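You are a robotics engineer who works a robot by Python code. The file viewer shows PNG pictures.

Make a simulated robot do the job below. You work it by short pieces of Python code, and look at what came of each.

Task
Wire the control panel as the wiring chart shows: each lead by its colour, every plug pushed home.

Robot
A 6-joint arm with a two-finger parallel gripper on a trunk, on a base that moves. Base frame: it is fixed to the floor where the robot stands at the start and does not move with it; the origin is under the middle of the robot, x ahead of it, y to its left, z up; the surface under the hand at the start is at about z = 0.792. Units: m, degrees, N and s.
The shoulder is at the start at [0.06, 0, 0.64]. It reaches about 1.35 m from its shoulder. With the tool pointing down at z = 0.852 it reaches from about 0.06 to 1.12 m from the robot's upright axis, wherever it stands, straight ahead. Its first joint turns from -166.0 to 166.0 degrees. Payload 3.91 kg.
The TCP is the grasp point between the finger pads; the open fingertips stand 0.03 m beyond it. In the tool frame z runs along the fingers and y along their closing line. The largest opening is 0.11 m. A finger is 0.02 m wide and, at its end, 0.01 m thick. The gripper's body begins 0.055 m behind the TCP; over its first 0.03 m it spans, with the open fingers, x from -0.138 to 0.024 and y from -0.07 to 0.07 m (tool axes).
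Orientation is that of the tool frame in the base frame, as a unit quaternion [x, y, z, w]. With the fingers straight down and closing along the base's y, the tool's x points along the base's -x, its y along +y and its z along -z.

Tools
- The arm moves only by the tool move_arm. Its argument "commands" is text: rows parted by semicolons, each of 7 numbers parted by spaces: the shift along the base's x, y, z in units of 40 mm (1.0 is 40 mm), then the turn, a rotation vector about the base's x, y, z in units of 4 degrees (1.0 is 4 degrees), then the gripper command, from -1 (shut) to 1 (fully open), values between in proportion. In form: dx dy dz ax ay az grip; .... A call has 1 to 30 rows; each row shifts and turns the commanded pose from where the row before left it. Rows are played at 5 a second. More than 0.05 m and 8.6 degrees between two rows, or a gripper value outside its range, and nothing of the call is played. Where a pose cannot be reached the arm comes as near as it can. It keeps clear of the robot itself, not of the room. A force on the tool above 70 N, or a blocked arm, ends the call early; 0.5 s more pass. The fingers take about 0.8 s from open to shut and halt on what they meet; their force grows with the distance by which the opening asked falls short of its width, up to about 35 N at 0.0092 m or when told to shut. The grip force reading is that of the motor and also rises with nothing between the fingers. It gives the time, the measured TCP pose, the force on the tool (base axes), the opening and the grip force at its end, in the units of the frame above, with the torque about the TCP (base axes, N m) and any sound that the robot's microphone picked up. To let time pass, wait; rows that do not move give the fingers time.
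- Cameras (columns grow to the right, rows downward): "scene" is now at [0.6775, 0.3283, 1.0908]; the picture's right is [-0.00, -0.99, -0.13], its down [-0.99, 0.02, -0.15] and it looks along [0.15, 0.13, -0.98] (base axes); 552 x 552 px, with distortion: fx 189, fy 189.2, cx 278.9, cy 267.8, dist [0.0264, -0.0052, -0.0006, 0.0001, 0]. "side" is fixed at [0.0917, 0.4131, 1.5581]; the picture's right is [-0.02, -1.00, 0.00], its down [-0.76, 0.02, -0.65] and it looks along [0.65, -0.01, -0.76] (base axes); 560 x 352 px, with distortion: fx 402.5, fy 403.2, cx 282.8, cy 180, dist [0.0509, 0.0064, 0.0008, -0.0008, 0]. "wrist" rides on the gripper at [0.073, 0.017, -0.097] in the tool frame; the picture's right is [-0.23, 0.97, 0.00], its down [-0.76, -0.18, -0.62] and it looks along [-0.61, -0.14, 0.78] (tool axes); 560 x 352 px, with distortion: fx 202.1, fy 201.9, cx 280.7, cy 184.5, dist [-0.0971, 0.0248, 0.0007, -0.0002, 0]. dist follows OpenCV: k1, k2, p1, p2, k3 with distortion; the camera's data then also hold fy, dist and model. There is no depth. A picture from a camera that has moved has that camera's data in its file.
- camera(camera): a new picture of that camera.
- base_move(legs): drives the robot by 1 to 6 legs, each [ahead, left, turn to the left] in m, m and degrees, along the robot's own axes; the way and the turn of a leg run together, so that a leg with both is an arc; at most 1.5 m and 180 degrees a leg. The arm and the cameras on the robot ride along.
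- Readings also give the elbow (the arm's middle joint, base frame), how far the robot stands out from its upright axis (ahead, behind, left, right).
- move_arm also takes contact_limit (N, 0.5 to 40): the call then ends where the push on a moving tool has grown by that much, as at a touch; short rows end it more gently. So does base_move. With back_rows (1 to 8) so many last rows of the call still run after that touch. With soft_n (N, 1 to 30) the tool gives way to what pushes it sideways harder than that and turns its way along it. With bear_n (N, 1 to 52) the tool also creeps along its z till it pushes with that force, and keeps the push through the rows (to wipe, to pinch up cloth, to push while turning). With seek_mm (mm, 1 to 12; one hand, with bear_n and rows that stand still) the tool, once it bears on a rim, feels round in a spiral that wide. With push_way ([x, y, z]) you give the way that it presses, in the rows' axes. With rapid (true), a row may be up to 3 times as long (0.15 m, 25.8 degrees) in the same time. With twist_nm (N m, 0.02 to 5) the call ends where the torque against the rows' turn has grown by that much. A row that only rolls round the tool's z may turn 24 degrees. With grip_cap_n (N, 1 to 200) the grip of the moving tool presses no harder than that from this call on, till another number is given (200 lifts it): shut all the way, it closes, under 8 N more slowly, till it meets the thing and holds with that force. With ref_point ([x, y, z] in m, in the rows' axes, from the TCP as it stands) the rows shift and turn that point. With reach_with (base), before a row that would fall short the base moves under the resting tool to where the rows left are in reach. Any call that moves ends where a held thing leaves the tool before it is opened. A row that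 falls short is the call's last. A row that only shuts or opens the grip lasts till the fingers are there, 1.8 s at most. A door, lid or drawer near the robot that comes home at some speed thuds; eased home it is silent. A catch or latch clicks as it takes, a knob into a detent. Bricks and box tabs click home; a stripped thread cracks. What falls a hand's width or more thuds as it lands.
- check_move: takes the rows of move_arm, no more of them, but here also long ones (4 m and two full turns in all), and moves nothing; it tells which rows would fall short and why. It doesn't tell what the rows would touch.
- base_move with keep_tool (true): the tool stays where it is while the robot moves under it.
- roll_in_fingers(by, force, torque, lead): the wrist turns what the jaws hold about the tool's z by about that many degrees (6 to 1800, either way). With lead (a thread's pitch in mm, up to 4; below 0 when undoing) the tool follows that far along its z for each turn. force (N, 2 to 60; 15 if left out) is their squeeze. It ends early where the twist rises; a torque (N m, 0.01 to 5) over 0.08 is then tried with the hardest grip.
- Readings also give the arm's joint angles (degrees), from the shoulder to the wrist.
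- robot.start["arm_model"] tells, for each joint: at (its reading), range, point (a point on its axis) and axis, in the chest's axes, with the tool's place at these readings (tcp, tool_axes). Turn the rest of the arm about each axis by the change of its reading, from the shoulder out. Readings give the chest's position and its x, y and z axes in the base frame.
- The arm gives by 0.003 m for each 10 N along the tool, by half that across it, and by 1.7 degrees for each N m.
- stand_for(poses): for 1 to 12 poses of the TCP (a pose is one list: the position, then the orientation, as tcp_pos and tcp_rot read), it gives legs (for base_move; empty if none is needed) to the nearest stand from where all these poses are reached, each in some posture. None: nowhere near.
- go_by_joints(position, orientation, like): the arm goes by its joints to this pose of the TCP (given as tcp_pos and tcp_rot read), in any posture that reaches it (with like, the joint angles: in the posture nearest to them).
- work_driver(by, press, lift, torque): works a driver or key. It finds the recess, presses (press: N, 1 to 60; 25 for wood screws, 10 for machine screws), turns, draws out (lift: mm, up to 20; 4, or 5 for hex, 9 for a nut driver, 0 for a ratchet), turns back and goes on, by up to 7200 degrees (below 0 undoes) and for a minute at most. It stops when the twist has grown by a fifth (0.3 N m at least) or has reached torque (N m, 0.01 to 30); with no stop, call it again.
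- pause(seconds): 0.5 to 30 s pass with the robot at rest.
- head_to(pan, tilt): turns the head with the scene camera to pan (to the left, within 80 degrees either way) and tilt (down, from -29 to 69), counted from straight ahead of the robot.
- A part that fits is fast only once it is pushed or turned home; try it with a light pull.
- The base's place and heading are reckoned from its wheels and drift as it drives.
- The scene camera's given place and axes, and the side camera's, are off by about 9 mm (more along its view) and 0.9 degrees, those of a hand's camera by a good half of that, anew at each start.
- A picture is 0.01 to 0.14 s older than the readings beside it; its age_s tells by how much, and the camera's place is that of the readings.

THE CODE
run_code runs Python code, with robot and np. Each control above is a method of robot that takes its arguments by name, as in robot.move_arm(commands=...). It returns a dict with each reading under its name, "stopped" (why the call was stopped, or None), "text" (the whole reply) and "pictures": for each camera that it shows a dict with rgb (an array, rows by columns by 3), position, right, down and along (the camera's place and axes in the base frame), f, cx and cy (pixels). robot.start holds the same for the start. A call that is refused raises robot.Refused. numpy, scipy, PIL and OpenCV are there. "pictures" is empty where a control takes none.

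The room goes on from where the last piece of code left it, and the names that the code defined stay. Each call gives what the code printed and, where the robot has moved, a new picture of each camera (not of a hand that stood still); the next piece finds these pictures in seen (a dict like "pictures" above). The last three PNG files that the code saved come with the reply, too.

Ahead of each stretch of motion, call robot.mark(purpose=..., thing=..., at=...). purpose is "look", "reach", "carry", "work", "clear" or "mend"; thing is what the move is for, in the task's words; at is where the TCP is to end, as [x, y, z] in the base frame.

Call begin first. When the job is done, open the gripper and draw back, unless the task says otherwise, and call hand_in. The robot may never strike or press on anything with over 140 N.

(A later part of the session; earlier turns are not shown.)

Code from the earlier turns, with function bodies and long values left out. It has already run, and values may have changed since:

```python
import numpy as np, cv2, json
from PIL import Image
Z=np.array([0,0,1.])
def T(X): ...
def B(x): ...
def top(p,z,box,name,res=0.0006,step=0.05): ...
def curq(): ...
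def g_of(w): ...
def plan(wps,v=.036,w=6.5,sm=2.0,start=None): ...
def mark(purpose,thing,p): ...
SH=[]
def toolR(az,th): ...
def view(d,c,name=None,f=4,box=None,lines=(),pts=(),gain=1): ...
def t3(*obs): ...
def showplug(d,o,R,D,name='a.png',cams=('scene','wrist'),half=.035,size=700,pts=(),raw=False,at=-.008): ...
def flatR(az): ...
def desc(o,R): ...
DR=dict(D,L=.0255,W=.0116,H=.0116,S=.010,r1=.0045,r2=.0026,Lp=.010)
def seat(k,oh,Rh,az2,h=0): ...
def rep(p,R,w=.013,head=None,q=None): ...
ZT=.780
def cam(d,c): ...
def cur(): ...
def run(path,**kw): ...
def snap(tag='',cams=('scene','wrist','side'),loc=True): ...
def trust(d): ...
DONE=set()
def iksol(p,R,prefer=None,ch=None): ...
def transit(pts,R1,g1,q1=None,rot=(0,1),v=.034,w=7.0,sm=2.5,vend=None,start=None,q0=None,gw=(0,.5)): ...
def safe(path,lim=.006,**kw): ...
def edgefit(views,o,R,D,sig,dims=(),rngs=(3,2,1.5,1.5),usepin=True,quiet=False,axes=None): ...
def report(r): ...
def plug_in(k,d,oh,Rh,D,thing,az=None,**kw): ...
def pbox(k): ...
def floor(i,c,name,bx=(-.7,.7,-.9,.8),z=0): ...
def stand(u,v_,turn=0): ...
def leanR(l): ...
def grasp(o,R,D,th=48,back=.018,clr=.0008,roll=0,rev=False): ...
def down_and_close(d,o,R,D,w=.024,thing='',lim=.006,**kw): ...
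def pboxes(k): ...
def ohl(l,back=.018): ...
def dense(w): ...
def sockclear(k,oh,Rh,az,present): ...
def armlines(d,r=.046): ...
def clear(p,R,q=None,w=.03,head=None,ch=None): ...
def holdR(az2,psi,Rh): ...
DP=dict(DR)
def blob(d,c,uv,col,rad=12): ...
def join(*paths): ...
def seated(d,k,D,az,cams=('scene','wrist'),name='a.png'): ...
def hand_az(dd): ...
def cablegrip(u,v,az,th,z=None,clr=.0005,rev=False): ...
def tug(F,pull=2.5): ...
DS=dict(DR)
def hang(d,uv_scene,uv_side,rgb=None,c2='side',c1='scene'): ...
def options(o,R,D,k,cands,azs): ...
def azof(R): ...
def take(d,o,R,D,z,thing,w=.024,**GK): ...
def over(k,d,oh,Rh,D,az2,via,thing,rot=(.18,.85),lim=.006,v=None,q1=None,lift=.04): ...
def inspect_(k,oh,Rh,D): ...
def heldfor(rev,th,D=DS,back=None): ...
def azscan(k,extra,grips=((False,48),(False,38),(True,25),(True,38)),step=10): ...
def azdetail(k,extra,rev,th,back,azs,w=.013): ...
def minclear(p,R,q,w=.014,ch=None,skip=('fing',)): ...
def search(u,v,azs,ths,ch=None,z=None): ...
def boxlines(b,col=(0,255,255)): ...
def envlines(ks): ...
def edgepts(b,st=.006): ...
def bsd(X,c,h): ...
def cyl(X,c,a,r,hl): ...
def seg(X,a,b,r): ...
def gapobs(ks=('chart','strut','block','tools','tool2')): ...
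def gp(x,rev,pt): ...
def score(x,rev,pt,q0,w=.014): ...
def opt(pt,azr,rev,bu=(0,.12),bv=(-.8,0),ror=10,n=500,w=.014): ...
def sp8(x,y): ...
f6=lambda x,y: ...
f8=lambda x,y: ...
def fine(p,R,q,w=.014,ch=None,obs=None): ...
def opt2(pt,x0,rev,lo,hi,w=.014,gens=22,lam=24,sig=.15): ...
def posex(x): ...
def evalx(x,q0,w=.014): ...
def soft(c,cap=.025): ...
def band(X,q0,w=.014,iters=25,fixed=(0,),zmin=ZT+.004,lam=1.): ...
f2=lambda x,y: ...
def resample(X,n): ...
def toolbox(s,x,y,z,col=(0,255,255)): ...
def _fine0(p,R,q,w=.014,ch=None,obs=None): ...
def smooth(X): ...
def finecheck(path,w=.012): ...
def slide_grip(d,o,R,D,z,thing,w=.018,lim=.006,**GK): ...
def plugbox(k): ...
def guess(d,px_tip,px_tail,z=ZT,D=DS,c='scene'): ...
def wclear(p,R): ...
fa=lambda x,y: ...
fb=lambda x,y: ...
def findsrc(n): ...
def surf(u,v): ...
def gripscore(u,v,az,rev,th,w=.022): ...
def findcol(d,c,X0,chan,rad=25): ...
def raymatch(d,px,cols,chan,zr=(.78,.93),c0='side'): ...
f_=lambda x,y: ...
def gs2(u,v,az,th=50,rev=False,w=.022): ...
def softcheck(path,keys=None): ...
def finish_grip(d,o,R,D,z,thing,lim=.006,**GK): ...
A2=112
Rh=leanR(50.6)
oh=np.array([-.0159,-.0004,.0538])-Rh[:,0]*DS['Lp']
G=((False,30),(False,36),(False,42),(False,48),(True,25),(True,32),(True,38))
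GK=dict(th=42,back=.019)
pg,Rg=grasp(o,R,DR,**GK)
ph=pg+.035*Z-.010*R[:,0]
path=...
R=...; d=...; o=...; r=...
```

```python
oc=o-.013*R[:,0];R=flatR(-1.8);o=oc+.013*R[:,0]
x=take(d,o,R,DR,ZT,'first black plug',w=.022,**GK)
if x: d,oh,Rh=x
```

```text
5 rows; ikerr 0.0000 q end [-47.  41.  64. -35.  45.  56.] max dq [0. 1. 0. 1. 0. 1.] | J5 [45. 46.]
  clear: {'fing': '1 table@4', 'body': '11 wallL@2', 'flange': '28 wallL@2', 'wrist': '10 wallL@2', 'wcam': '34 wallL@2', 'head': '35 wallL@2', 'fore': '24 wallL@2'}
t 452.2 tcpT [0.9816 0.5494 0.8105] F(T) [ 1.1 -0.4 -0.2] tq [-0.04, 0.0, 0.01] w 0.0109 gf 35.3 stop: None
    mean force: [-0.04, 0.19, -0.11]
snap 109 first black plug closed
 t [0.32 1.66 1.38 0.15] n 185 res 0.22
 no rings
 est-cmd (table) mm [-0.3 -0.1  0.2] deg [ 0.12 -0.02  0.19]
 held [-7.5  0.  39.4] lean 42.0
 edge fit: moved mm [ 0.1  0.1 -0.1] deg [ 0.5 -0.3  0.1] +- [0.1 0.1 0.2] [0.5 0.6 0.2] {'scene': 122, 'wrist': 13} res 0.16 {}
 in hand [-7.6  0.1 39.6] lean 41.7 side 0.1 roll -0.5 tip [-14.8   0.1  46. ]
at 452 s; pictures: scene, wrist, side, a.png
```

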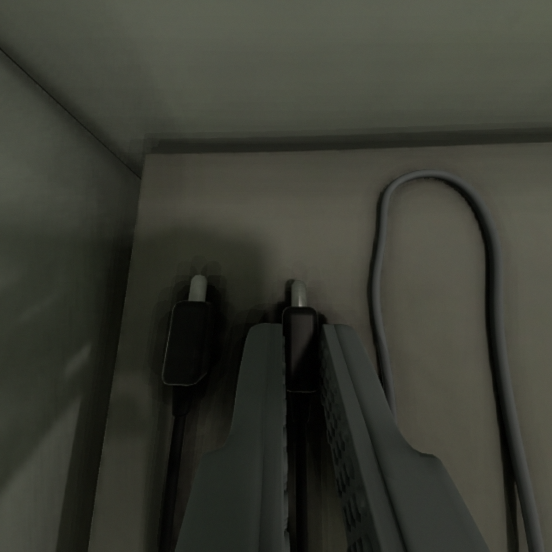

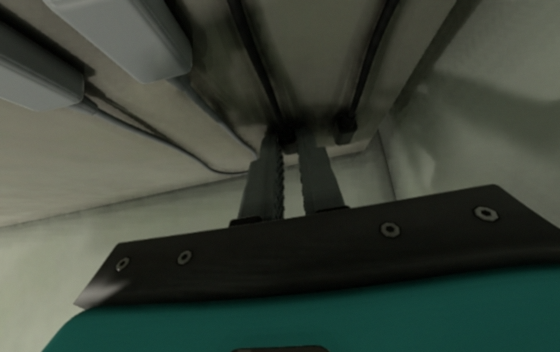

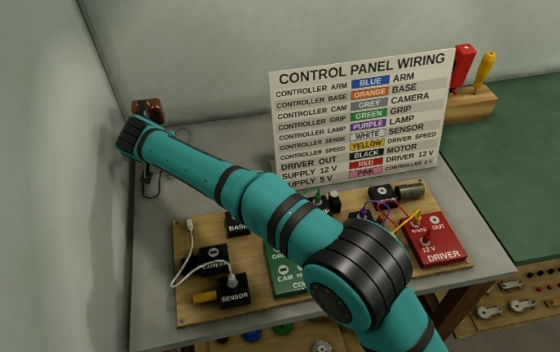

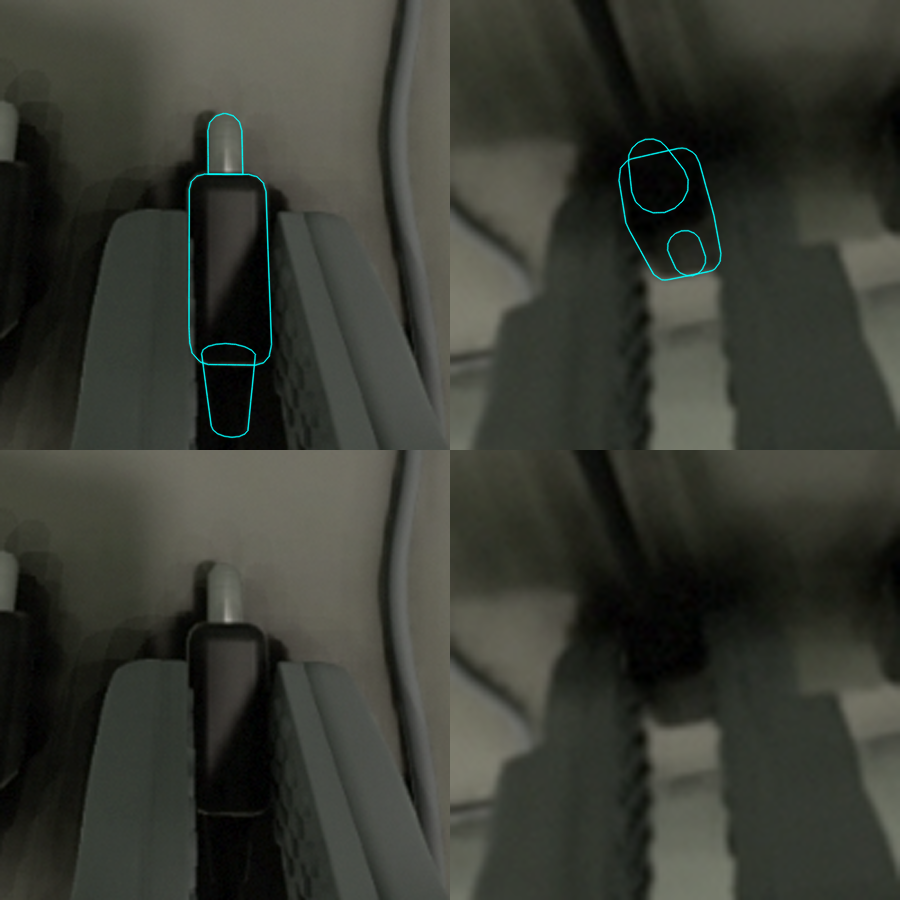

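```python
oh=np.array([-.0076,.0001,.0395]);Rh=leanR(41.8);trust(d);p0,R0=cur()
Rd=holdR(-130,35,Rh);pe=B([.655,-.325,1.16])
wps=[(p0+B([-.002,-.002,.04]),R0,-1,.014),(B([.965,.545,1.02]),toolR(4,46),-1,.03),(B([.95,.54,1.20]),toolR(10,55),-1,.028),(B([.82,.48,1.26]),toolR(10,48),-1,.026),(B([.68,.36,1.285]),toolR(-15,28),-1,.03),(B([.63,.13,1.28]),toolR(-65,5),-1,.032),(B([.63,-.13,1.27]),holdR(-115,38,Rh),-1,.032),(B([.648,-.28,1.21]),Rd,-1,.022),(pe,Rd,-1,.012)]
path=plan(wps,sm=4)
if safe(path,.009):
    mark('carry','black lead',pe);r=run(path+[path[-1]]*2);d=snap('black hang')
```

```text
61 rows; ikerr 0.0000 q end [ 21.   8.  71.  13.  98. 100.] max dq [4. 3. 3. 2. 5. 4.] | J5 [ 45. 112.]
  clear: {'fing': '3 table@0', 'body': '11 wallL@0', 'flange': '29 wallL@0', 'wrist': '11 wallL@0', 'wcam': '35 wallL@0', 'head': '35 wallL@0', 'fore': '25 wallL@0'}
t 468.1 tcpT [ 0.6553 -0.324   1.1609] F(T) [ 0.   0.7 -0.6] tq [-0.01, 0.02, -0.01] w 0.0109 gf 34.8 stop: None
    mean force: [0.29, -0.4, -0.34]
snap 110 black hang
 t [ 0.8  -1.2   1.78 -0.1 ] n 198 res 0.16
 rings 2 + 1 bad 0 shift [-0.1 -0.2  0.5  0.6 -0.   0.7] res 0.5
 est-cmd (table) mm [1.2 0.2 1.2] deg [-0.04  0.12  0.29]
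at 468 s; pictures: scene, wrist, side
```

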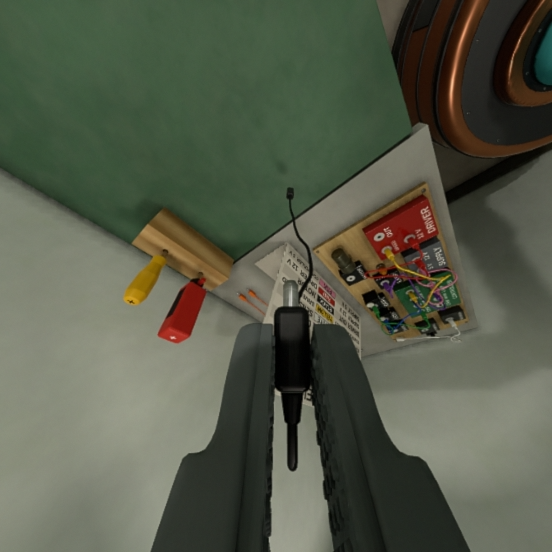

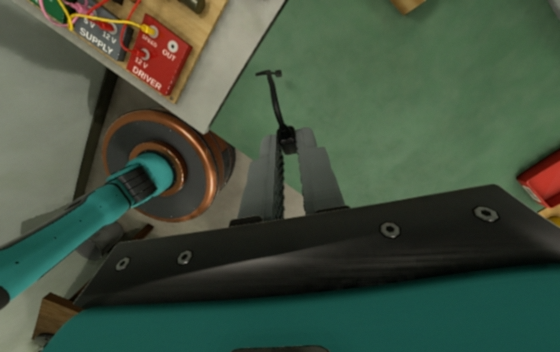

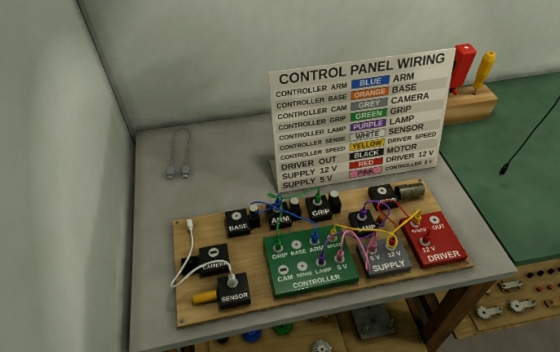

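```python
def darkspot(d,c,uv,rad=14):
    img=d[c]['rgb'].astype('f4').sum(2);m=cv2.GaussianBlur(img,(0,0),1.8);yy,xx=np.mgrid[:m.shape[0],:m.shape[1]];m=np.where(np.hypot(xx-uv[0],yy-uv[1])<rad,m,1e9);i=np.unravel_index(m.argmin(),m.shape)
    k=(np.hypot(xx-i[1],yy-i[0])<6);w_=np.clip(np.percentile(img[k],70)-img,0,None)*k;return np.array([(w_*xx).sum(),(w_*yy).sum()])/w_.sum()
for i in range(3):
    d=snap('black hang %d'%i);a=darkspot(d,'scene',(290,190),25);b=darkspot(d,'side',(505,171),16);X,e=t3((cam(d,'scene'),a),(cam(d,'side'),b));print(X,e,a,b)
Image.fromarray(np.hstack([view(d,'scene',None,6,(240,140,340,240),gain=1.3),view(d,'side',None,6,(455,120,555,220),gain=1.3)])).save('a.png')
```

```text
snap 111 black hang 0
 t [ 0.8  -1.2   1.79 -0.1 ] n 198 res 0.15
 rings 2 + 1 bad 0 shift [-0.1 -0.2  0.6  0.6  0.   0.6] res 0.6
 est-cmd (table) mm [1.2 0.2 1.2] deg [-0.02  0.11  0.29]
[ 0.6934 -0.2745  0.8414] [array([ 0.5, -1. ]), array([-0.5, -0.6])] [283.8135 187.2904] [509.1115 168.8587]
snap 112 black hang 1
 t [ 0.8  -1.2   1.79 -0.1 ] n 198 res 0.15
 rings 2 + 1 bad 0 shift [-0.1 -0.2  0.6  0.6  0.   0.6] res 0.5
 est-cmd (table) mm [1.2 0.2 1.2] deg [-0.02  0.11  0.29]
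[ 0.6934 -0.2745  0.8414] [array([ 0.5, -1.1]), array([-0.5, -0.6])] [283.8023 187.3096] [509.1105 168.8582]
snap 113 black hang 2
 t [ 0.8  -1.2   1.79 -0.1 ] n 198 res 0.15
 rings 2 + 1 bad 0 shift [-0.1 -0.2  0.6  0.6  0.   0.6] res 0.6
 est-cmd (table) mm [1.2 0.2 1.2] deg [-0.02  0.11  0.29]
[ 0.6934 -0.2745  0.8413] [array([ 0.5, -1. ]), array([-0.5, -0.6])] [283.802  187.2992] [509.1037 168.8605]
at 470 s; pictures: a.png
```

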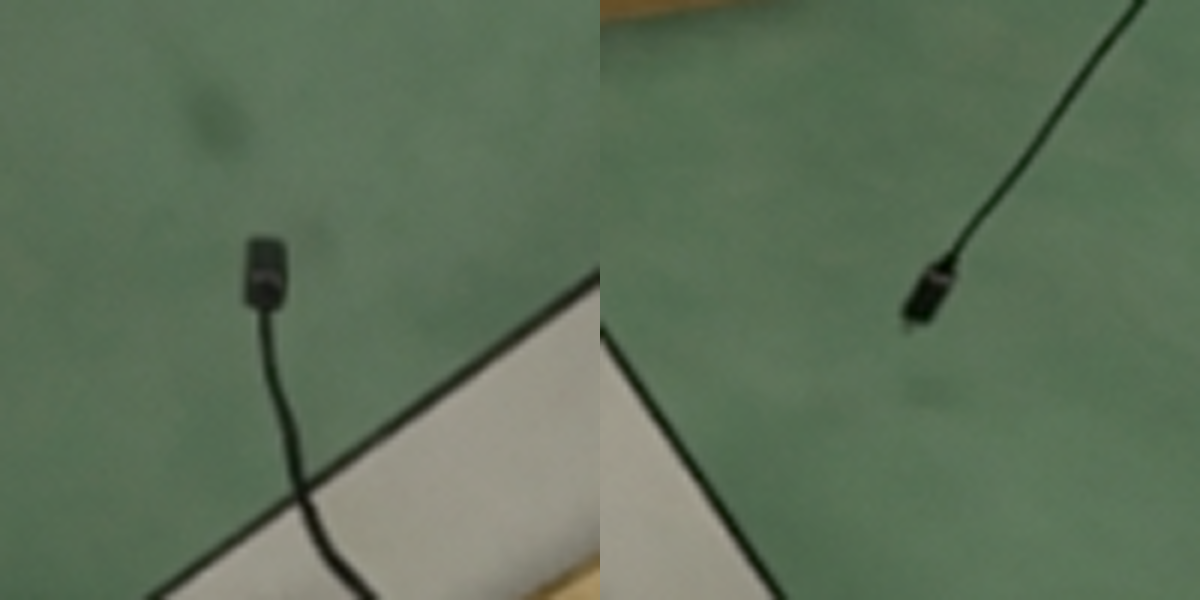

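```python
trust(d);p0,R0=cur();A2=-128
sh=B([.695-X[0],-.285-X[1],0]);dz=X[2]-.023-ZT
ps,Rs=seat('dOUT',oh,Rh,A2);pe=ps+(DR['Lp']+.014)*Z;print(T(pe),T(sh),dz)
p2=p0+sh-(dz+.004)*Z
wps=[(p0+sh-(dz-.014)*Z,R0,-1,.010),(p2,R0,-1,.008),(p2+B([-.021,.058,-.025]),holdR(-130,31,Rh),-1,.018),(B([.612,-.19,1.02]),holdR(-130,22,Rh),-1,.024),(B([.598,-.105,.945]),holdR(-129,9,Rh),-1,.026),(pe+.02*Z,Rs,-1,.024),(pe,Rs,-1,.012)]
path=plan(wps,sm=2)
if safe(path,.01):
    mark('carry','first black plug',pe);r=run(path+[path[-1]]);d,o2,R2=inspect_('dOUT',oh,Rh,DR)
```

```text
[ 0.5931 -0.0723  0.8694] [ 0.0016 -0.0105  0.    ] 0.03834139109146961
25 rows; ikerr 0.0000 q end [ 11.  -7. 126.  56.  60.  76.] max dq [1. 1. 3. 5. 3. 4.] | J5 [60. 98.]
  clear: {'fing': '24 PdSPEED@24', 'head': '39 driver@24'}
t 476.4 tcpT [ 0.5932 -0.0735  0.868 ] F(T) [-0.3 -0.6 -0.1] tq [0.03, -0.03, -0.04] w 0.0109 gf 35.0 stop: None
snap 114 above dOUT
 t [ 0.34 -1.01  2.32  0.06] n 198 res 0.19
 rings 1 + 1 bad 0 shift [-0.6 -0.2 -0.1 -0.2  0.2 -0.7] res 0.5
 est-cmd (table) mm [-1.  -0.7 -1. ] deg [ 0.22  0.21 -0.27]
 edge fit: moved mm [-0.1  0.2  0.1] deg [-0.2 -0.6  0.2] +- [0.1 0.1 0.3] [0.7 1.  0.2] {'scene': 126, 'wrist': 13} res 0.12 {}
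 in hand [-7.6  0.3 39.4] lean 41.2 side 0.2 roll 0.2 tip [-14.9   0.3  45.8]
tip-socket [-1.0217 -0.8673 13.0686] prior tip [-14.8   0.1  46. ]
at 476 s; pictures: scene, wrist, side, a.png
```

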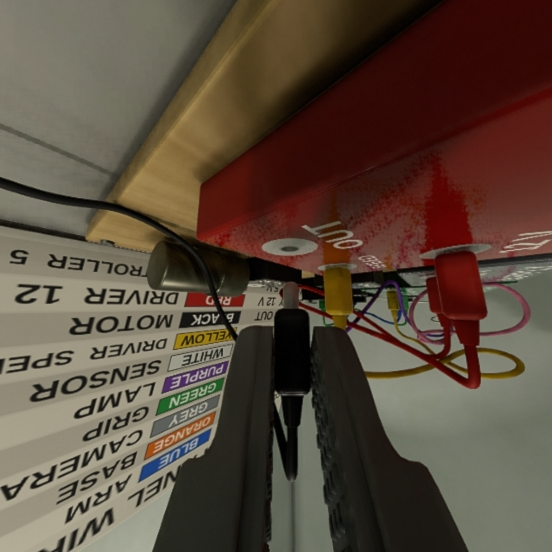

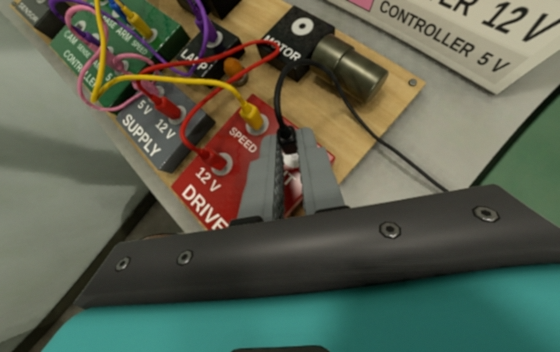

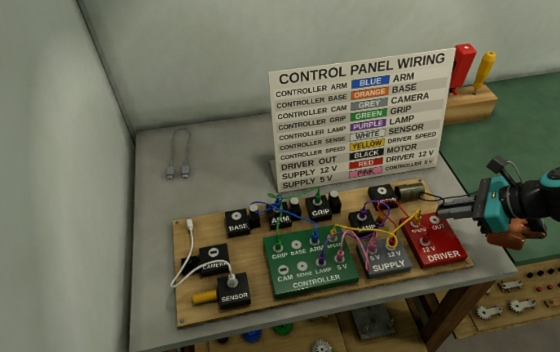

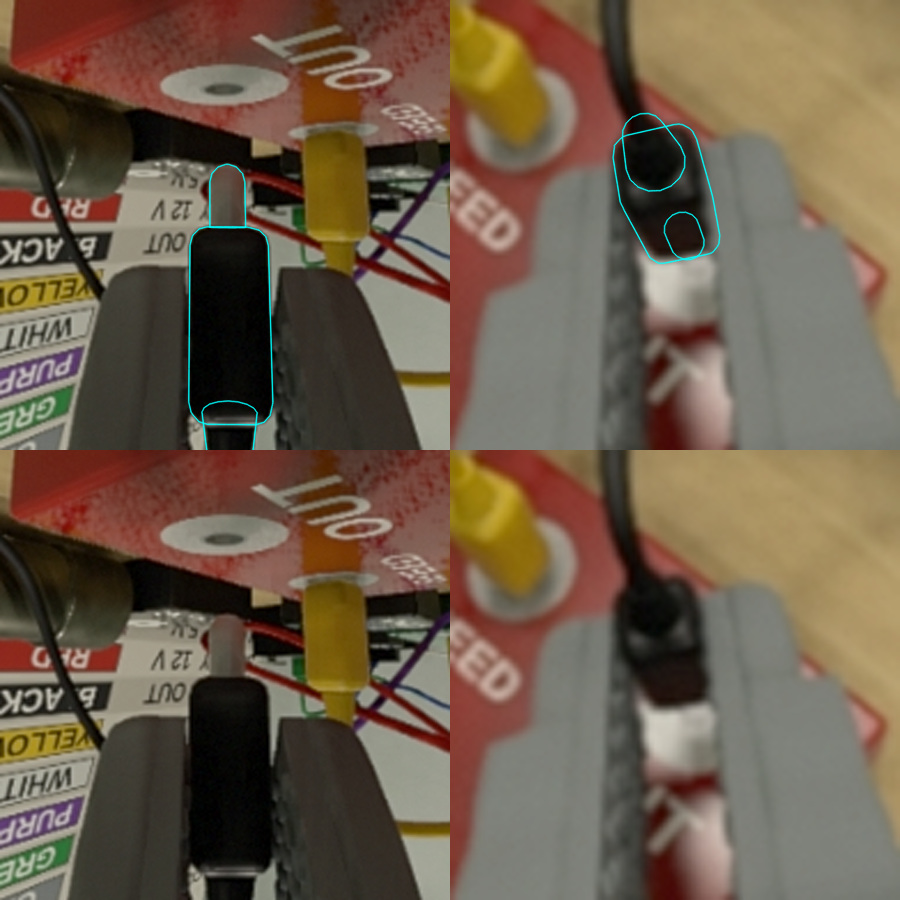

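```python
Rh=leanR(41.5);oh=np.array([-.0149,.0002,.0459])-Rh[:,0]*DR['Lp']
r=plug_in('dOUT', d, oh, Rh, DR, 'black plug in DRIVER OUT',az=A2,w=.022,back=.035,up=.03)
print(DONE);d=SH[-1]
if r:seated(d,'dOUT',DR,A2);top(cam(d,'wrist'),ZT+.005,(.58,.80,-.36,-.05),'b.png',res=.0004,step=.02)
```

```text
shift [  0.9   0.7 -22.8]
t 478.0 tcpT [ 0.5921 -0.0717  0.8525] F(T) [ 0.  -0.4  4.2] tq [0.08, -0.05, 0.02] w 0.0109 gf 34.6 stop: None
    mean force: [-0.15, -0.32, 4.04]
   F [-0.2 -0.3  4. ] front h 7.1 []
t 479.7 tcpT [ 0.593  -0.0727  0.8451] F(T) [-5.3  0.  16. ] tq [0.29, 0.06, 0.14] w 0.0109 gf 34.3 stop: None
    mean force: [-5.69, -0.21, 15.05]
    heard: snap
   F [-5.6  0.9 15. ] front h -0.2 ['heard: snap']
t 480.8 tcpT [ 0.593  -0.0723  0.8453] F(T) [-0.1 -0.1  1.1] tq [-0.02, 0.0, 0.01] w 0.0109 gf 34.6 stop: None
    mean force: [-0.99, 0.04, 1.13]
   pull [-1.   0.2  1.1] rose 0.2 []
t 481.7 tcpT [ 0.593  -0.0722  0.8454] F(T) [ 0.6 -1.5 -3.1] tq [-0.12, -0.02, -0.03] w 0.0109 gf 35.5 stop: None
    mean force: [0.57, -1.17, -2.99]
   pull [ 0.3 -1.3 -3. ] rose 0.1 []
t 482.4 tcpT [ 0.593  -0.0716  0.8453] F(T) [-0.6  0.1 -0.2] tq [0.03, -0.02, -0.02] w 0.0218 gf 0.1 stop: None
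t 483.8 tcpT [ 0.5773 -0.0921  0.8998] F(T) [ 0.   0.  -0.7] tq [-0.02, -0.02, 0.01] w 0.0218 gf 0.1 stop: None
snap 115 left dOUT
 t [ 0.31 -1.18  2.27 -0.25] n 198 res 0.34
 rings 0 + 1 bad 0 shift [-0.2 -0.2 -0.3 -0.3  0.2  0. ] res 0.1
 est-cmd (table) mm [ 1.2 -0.1  0.1] deg [-0.09  0.04  0.12]
{'GRIP', 'cLAMP', 'd12V', 'cGRIP', 'c5V', 'cSPEED', 'ARM', 'SENSOR', 's12V', 'dSPEED', 'cARM', 's5V', 'dOUT', 'LAMP'}
 edge fit: moved mm [-0.7 -0.2  0. ] deg [-1.8  1.4 -0.6] +- [0.2 0.1 0.3] [1.8 0.9 0.4] {'scene': 89, 'wrist': 31} res 0.12 {}
dOUT front face over the socket, mm [-0.2  0.1  0.7]
at 484 s; pictures: scene, wrist, side, a.png, b.png
```

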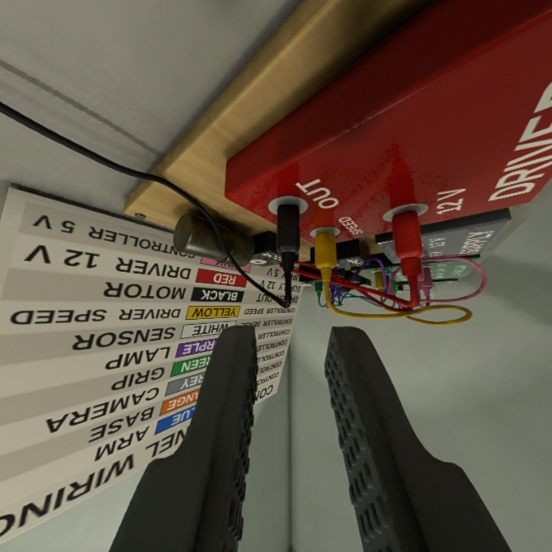

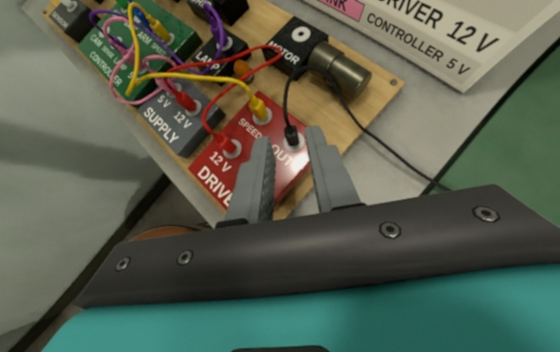

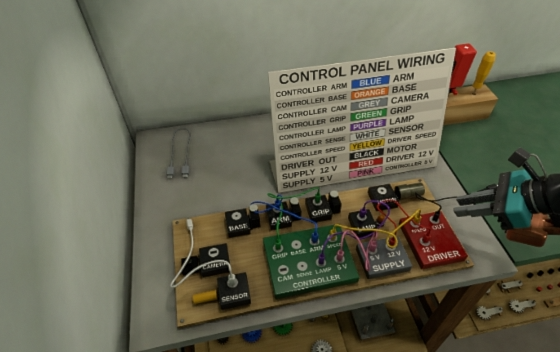

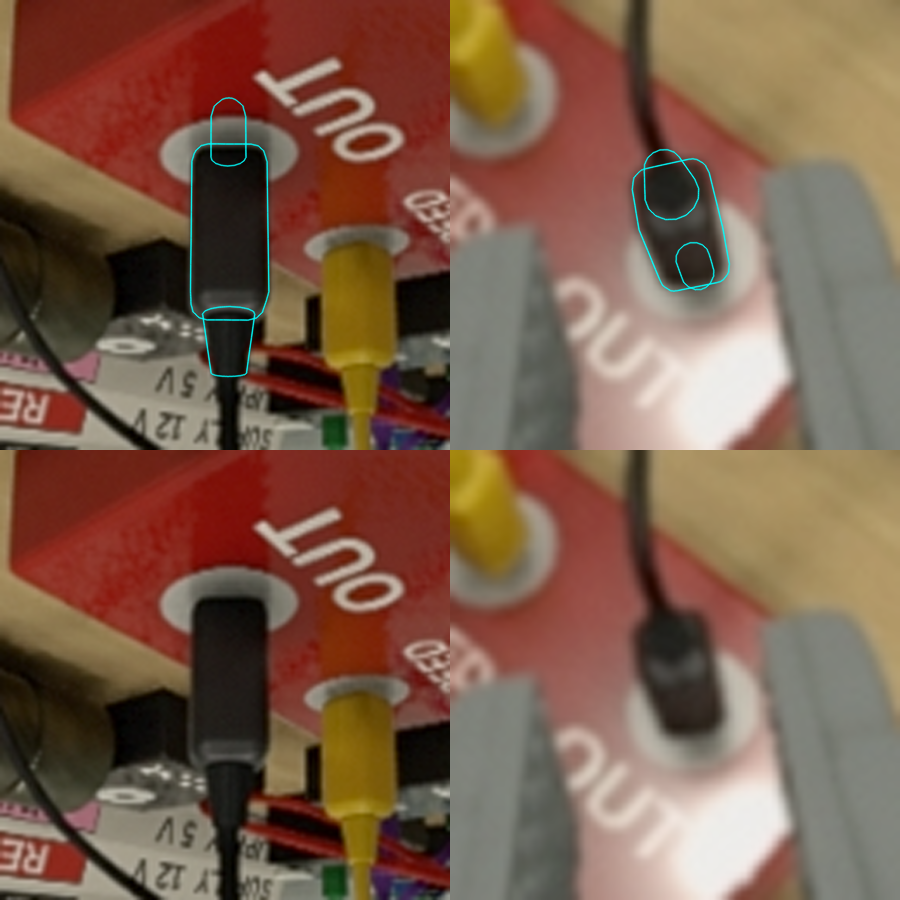

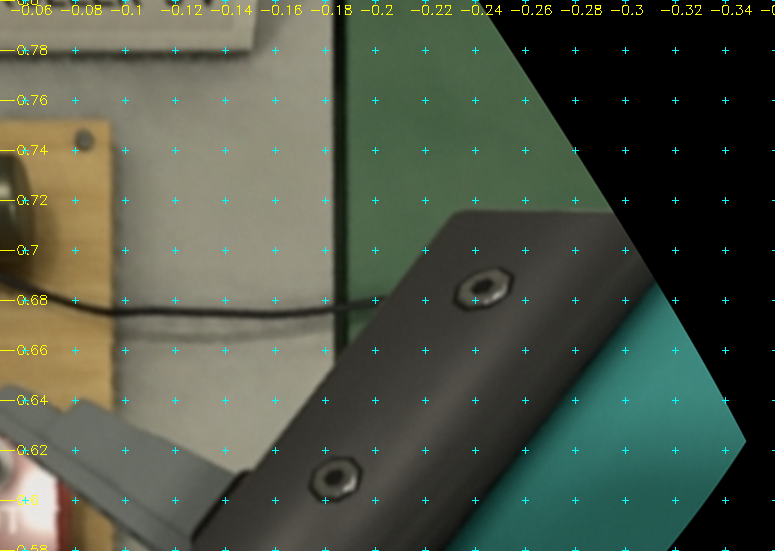

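```python
GK=dict(th=31,back=.022,rev=True)
o=B([.692,-.265,ZT+.0057]);R=flatR(-80)
pg,Rg=grasp(o,R,DR,**GK);ph=pg+.045*Z;so=iksol(ph,Rg);print([np.round(q) for q in so],np.round(curq()))
trust(d);p0,R0=cur()
q1=[q for q in so if q[4]>0][0]
path=transit([B([.585,-.15,.94]),B([.635,-.23,.935]),ph+.03*Z+B([-.008,0,0]),ph],Rg,g_of(.024),q1=q1,rot=(.05,.85),v=[.024,.028,.026,.014],w=8.2)
if safe(path,.012):
    mark('reach','second black plug',ph);r=run(path+[path[-1]]);d=snap('above black 2')
    top(cam(d,'wrist'),ZT+.0055,(.62,.76,-.34,-.16),'b.png',res=.00025,step=.01)
```

```text
[array([ -0.,   6., 109., 145., -58.,  86.]), array([ -0.,   6., 109., -35.,  58., -94.])] [ 14.  -9. 124.  54.  64.  77.]
40 rows; ikerr 0.0000 q end [ -0.   6. 109. -35.  58. -94.] max dq [1. 1. 1. 3. 1. 6.] | J5 [58. 72.]
  clear: {'fing': '32 PdOUT@0'}
t 492.7 tcpT [ 0.6877 -0.2368  0.8556] F(T) [-0.7  0.  -0.1] tq [0.05, 0.0, -0.01] w 0.0232 gf 0.0 stop: None
snap 116 above black 2
 t [-1.73 -0.07  0.64 -0.35] n 198 res 0.24
 no rings
 est-cmd (table) mm [ 0.4 -0.6 -0.4] deg [-0.07 -0.03  0.03]
at 493 s; pictures: scene, wrist, side, b.png
```

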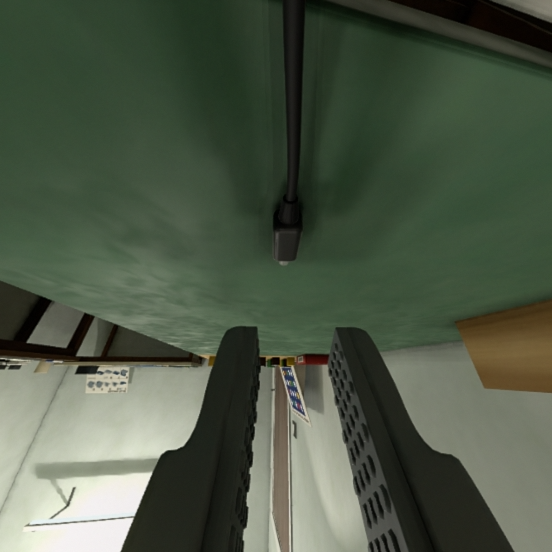

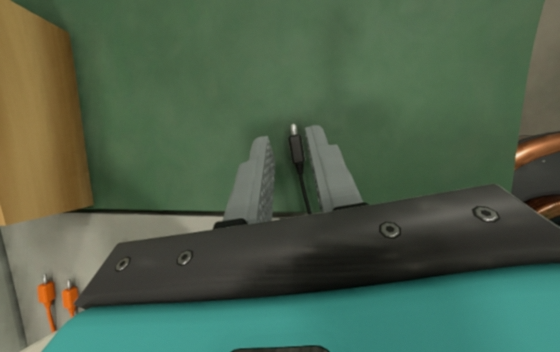

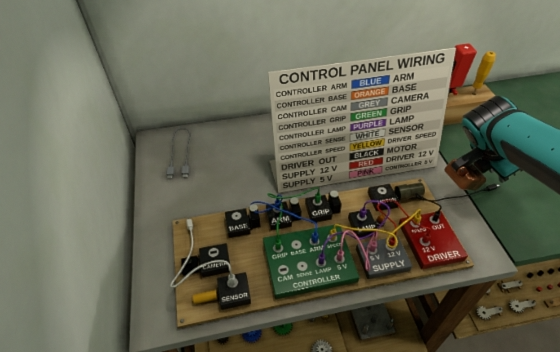

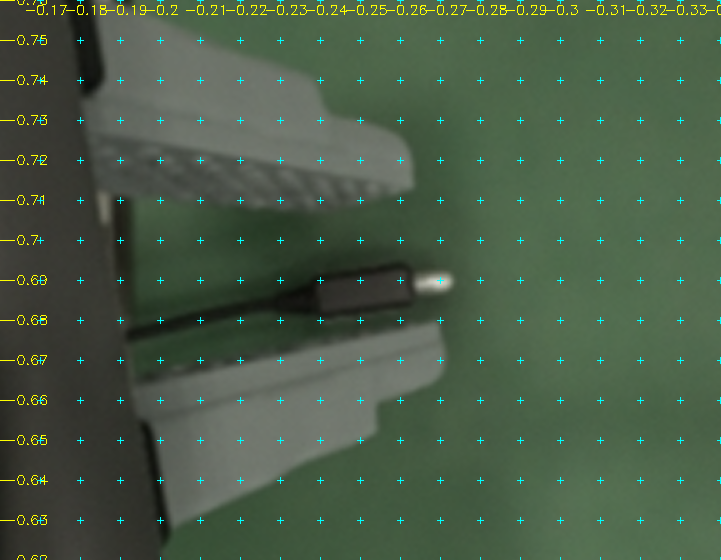

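```python
o,R,_=edgefit([(d,'scene'),(d,'wrist')],B([.6892,-.2625,ZT+.0057]),flatR(-83),DR,[.003,.003,.001,.1,.02,.1],rngs=(5,4,3,2,1.5));desc(o,R);showplug(d,o,R,DR,'b.png',size=450,raw=True)
zt=float(np.clip(o[2]-.0057,ZT-.0005,ZT+.001))
if abs(np.degrees(np.arcsin(R[2,1])))<10:
    x=take(d,o,R,DR,zt,'second black plug',w=.023,**GK)
    if x: d,oh,Rh=x
```

```text
edge fit: moved mm [ 0.6 -0.2  0. ] deg [ 1.1 -0.1  1.4] +- [0.3 0.1 0.2] [1.3 0.7 0.4] {'scene': 93, 'wrist': 66} res 0.17 {}
 plug front [ 0.689  -0.2632  0.7857] az -81.6 pitch 0.1 roll 1.0
5 rows; ikerr 0.0000 q end [ -0.   8. 112. -37.  55. -89.] max dq [0. 1. 1. 1. 1. 2.] | J5 [55. 57.]
  clear: {'fing': '0 table2@4', 'head': '15 mot2@4', 'neck': '44 mot2@4'}
t 494.7 tcpT [ 0.6856 -0.2342  0.8108] F(T) [0.1 0.1 1.6] tq [0.01, 0.02, -0.01] w 0.0107 gf 35.0 stop: None
    mean force: [-0.28, -0.2, 0.81]
snap 117 second black plug closed
 t [-1.89 -0.    0.63  0.05] n 198 res 0.17
 no rings
 est-cmd (table) mm [ 0.4  0.7 -0.3] deg [-0.04  0.18 -0.08]
 held [12.   0.  37.2] lean 149.0
 edge fit: moved mm [-1.3 -0.3  1.1] deg [-0.3 -2.2  0.3] +- [0.2 0.2 0.1] [0.5 0.4 0.4] {'scene': 35, 'wrist': 40} res 0.34 {}
 in hand [11.5  0.3 35.6] lean 151.1 side -0.3 roll -0.3 tip [20.   0.3 40.3]
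at 495 s; pictures: scene, wrist, side, b.png, a.png
```

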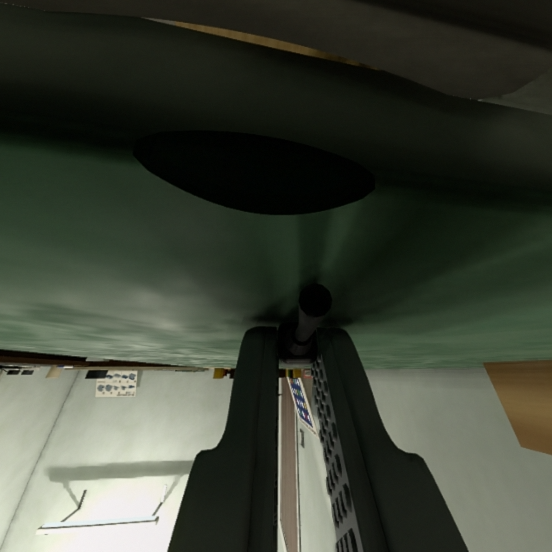

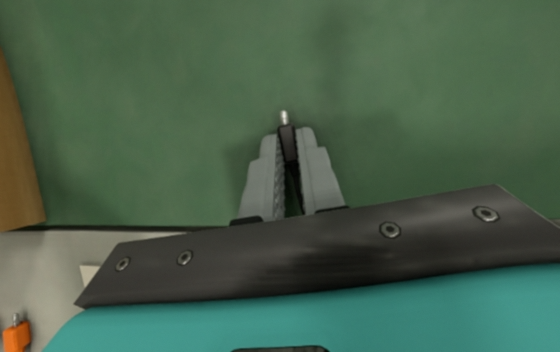

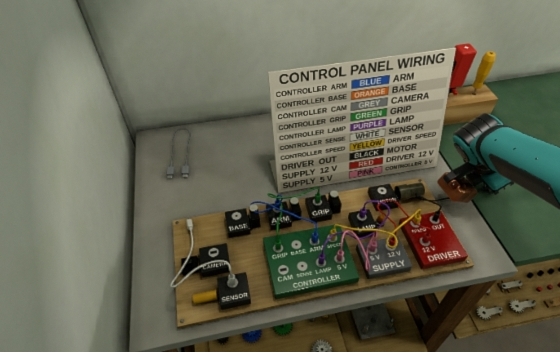

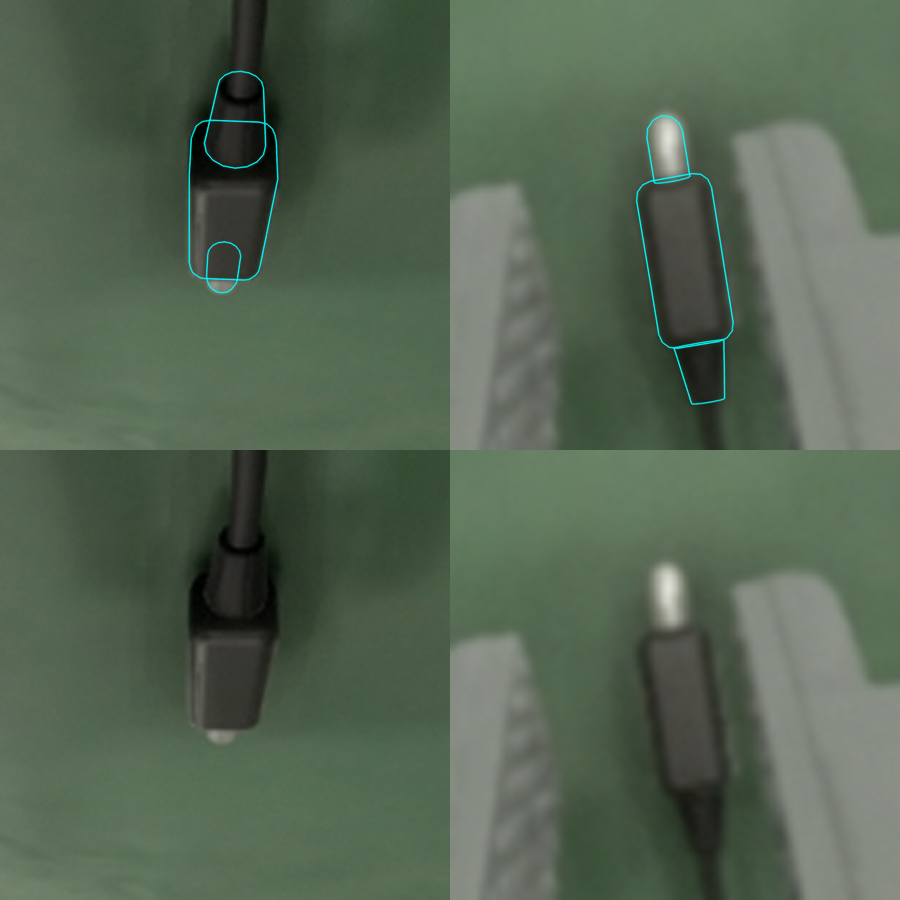

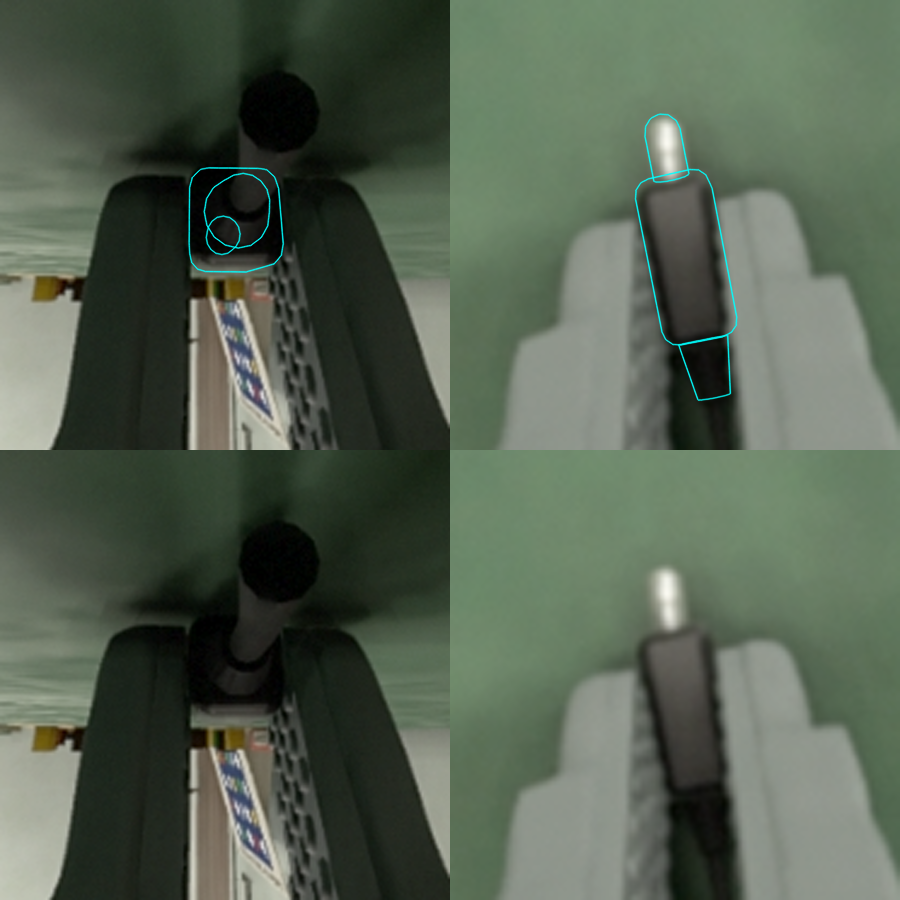

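```python
oh=np.array([.0117,.0002,.0362]);Rh=leanR(150);A2=-101
x=over('MOTOR',d,oh,Rh,DR,A2,[(.69,-.17,.90),(.70,-.06,.91)],'second black plug',rot=(.12,.72),lim=.01)
if x:d,o2,R2=x
```

```text
to [0.7071 0.0052 0.8657]
26 rows; ikerr 0.0000 q end [   3.   10.  112.   62.   77. -119.] max dq [1. 0. 2. 7. 4. 3.] | J5 [55. 84.]
  clear: {'fing': '2 table2@0', 'body': '27 PdOUT@25', 'wcam': '35 mot2@25', 'head': '16 mot2@0', 'neck': '45 mot2@0'}
t 500.3 tcpT [0.7078 0.0061 0.8663] F(T) [-0.5 -0.2 -0.1] tq [-0.01, 0.01, -0.02] w 0.0107 gf 35.3 stop: None
snap 118 above MOTOR
 t [-0.82  0.54  2.66  0.07] n 194 res 0.34
 rings 1 + 0 bad 0 shift [-0.2 -0.3 -0.2 -0.3 -0.1  0.4] res 0.1
 est-cmd (table) mm [ 0.1  0.1 -0.2] deg [ 0.05 -0.23 -0.04]
 edge fit: moved mm [-0.4  0.2 -0.3] deg [-0.2 -0.2 -0. ] +- [0.2 0.1 0. ] [0.6 0.3 0.4] {'scene': 41, 'wrist': 40} res 0.19 {}
 in hand [11.2  0.  36.2] lean 150.2 side 0.0 roll -0.2 tip [19.6  0.  41. ]
tip-socket [ 0.447  0.317 14.257] prior tip [20.1  0.2 41.1]
at 500 s; pictures: scene, wrist, side, a.png
```

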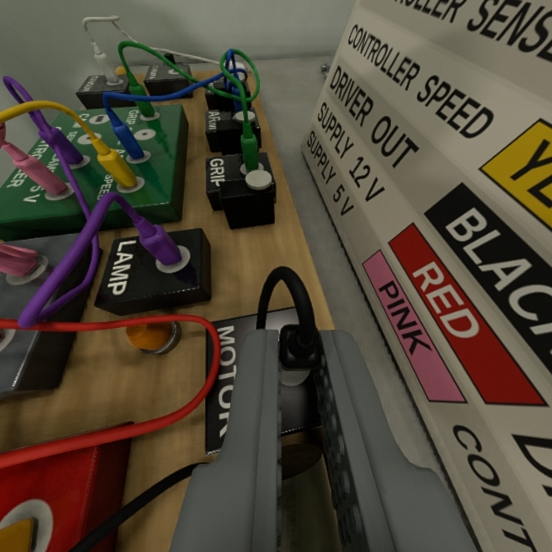

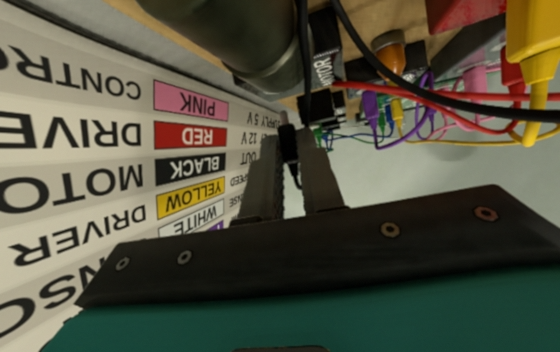

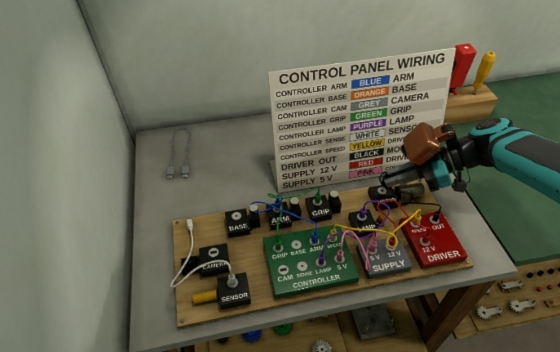

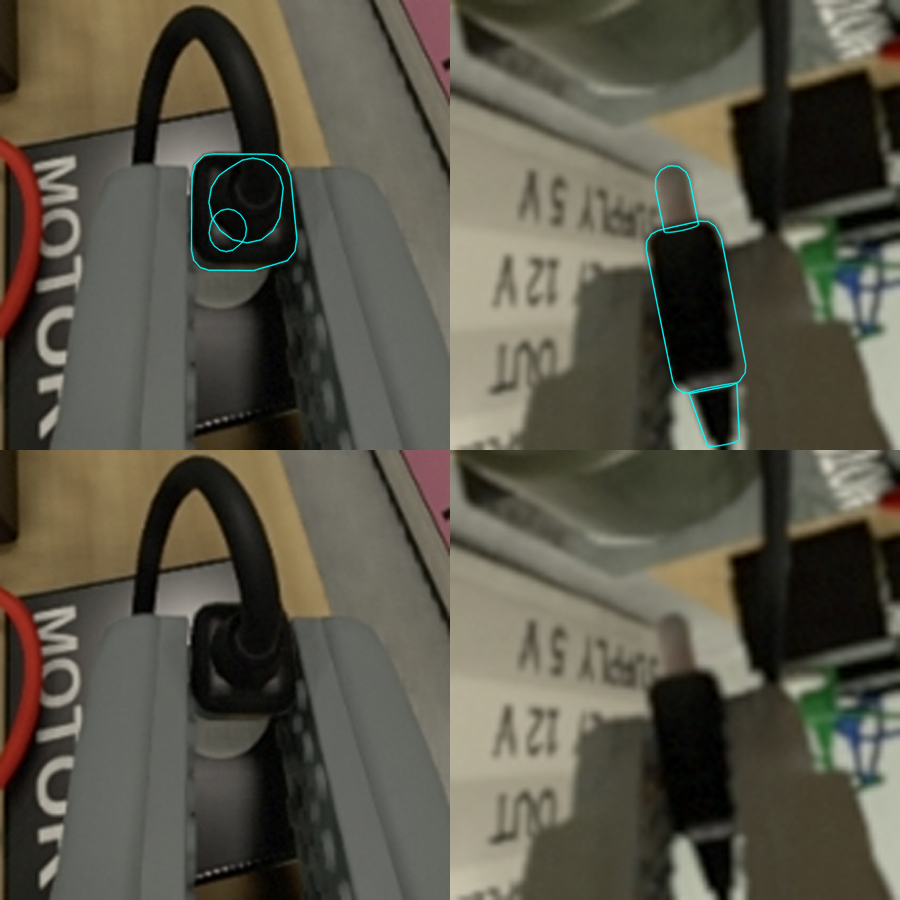

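```python
Rh=leanR(150.1);oh=np.array([.0197,.0001,.041])-Rh[:,0]*DR['Lp']
r=plug_in('MOTOR', d, oh, Rh, DR, 'black plug in MOTOR',az=A2,w=.021,back=.03,up=.03)
print(DONE);d=SH[-1]
if r:seated(d,'MOTOR',DR,A2)
```

```text
shift [ -0.2  -0.3 -23.9]
t 501.9 tcpT [0.7076 0.0052 0.8493] F(T) [1.4 0.7 2.4] tq [0.12, -0.06, -0.03] w 0.0107 gf 35.1 stop: None
    mean force: [0.92, 0.61, 2.96]
   F [1.  0.4 3. ] front h 7.9 []
t 503.6 tcpT [0.7071 0.0048 0.8423] F(T) [-1.4  1.5 13.2] tq [0.4, 0.0, 0.03] w 0.0107 gf 34.9 stop: None
    mean force: [-0.52, 1.72, 13.32]
    heard: snap
   F [-0.2  1.8 13.3] front h 1.0 ['heard: snap']
t 504.7 tcpT [0.7071 0.0051 0.8426] F(T) [0.5 0.5 1.9] tq [0.08, 0.03, 0.01] w 0.0107 gf 34.9 stop: None
    mean force: [-0.1, 1.0, 1.87]
   pull [0.1 1.  1.9] rose 0.3 []
t 505.6 tcpT [0.7072 0.0053 0.8427] F(T) [-0.2 -0.4 -2.9] tq [-0.07, -0.07, 0.03] w 0.0107 gf 35.2 stop: None
    mean force: [0.24, -0.09, -2.4]
   pull [ 0.2 -0.1 -2.4] rose 0.1 []
t 506.3 tcpT [0.7068 0.0055 0.8427] F(T) [-0.7 -0.4  0.5] tq [0.01, 0.0, 0.0] w 0.0208 gf 0.1 stop: None
t 507.7 tcpT [ 0.7003 -0.0196  0.8871] F(T) [ 0.5  0.4 -0.4] tq [0.02, 0.0, 0.0] w 0.0208 gf 0.1 stop: None
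snap 119 left MOTOR
 t [-0.48  0.71  2.87 -0.01] n 198 res 0.38
 rings 1 + 0 bad 0 shift [ 0.   0.1  0.1  0.2  0.1 -0.1] res 0.0
 est-cmd (table) mm [-1.4 -0.1  0.1] deg [-0.29  0.21 -0.17]
{'GRIP', 'cLAMP', 'd12V', 'cGRIP', 'MOTOR', 'c5V', 'cSPEED', 'ARM', 'SENSOR', 's12V', 'dSPEED', 'cARM', 's5V', 'dOUT', 'LAMP'}
 edge fit: moved mm [-0.6 -0.3 -0.3] deg [0.7 0.5 0.2] +- [0.3 0.2 0.1] [1.6 0.8 0.5] {'scene': 48, 'wrist': 60} res 0.13 {}
MOTOR front face over the socket, mm [-0.2  0.3  0.6]
at 508 s; pictures: scene, wrist, side, a.png
```

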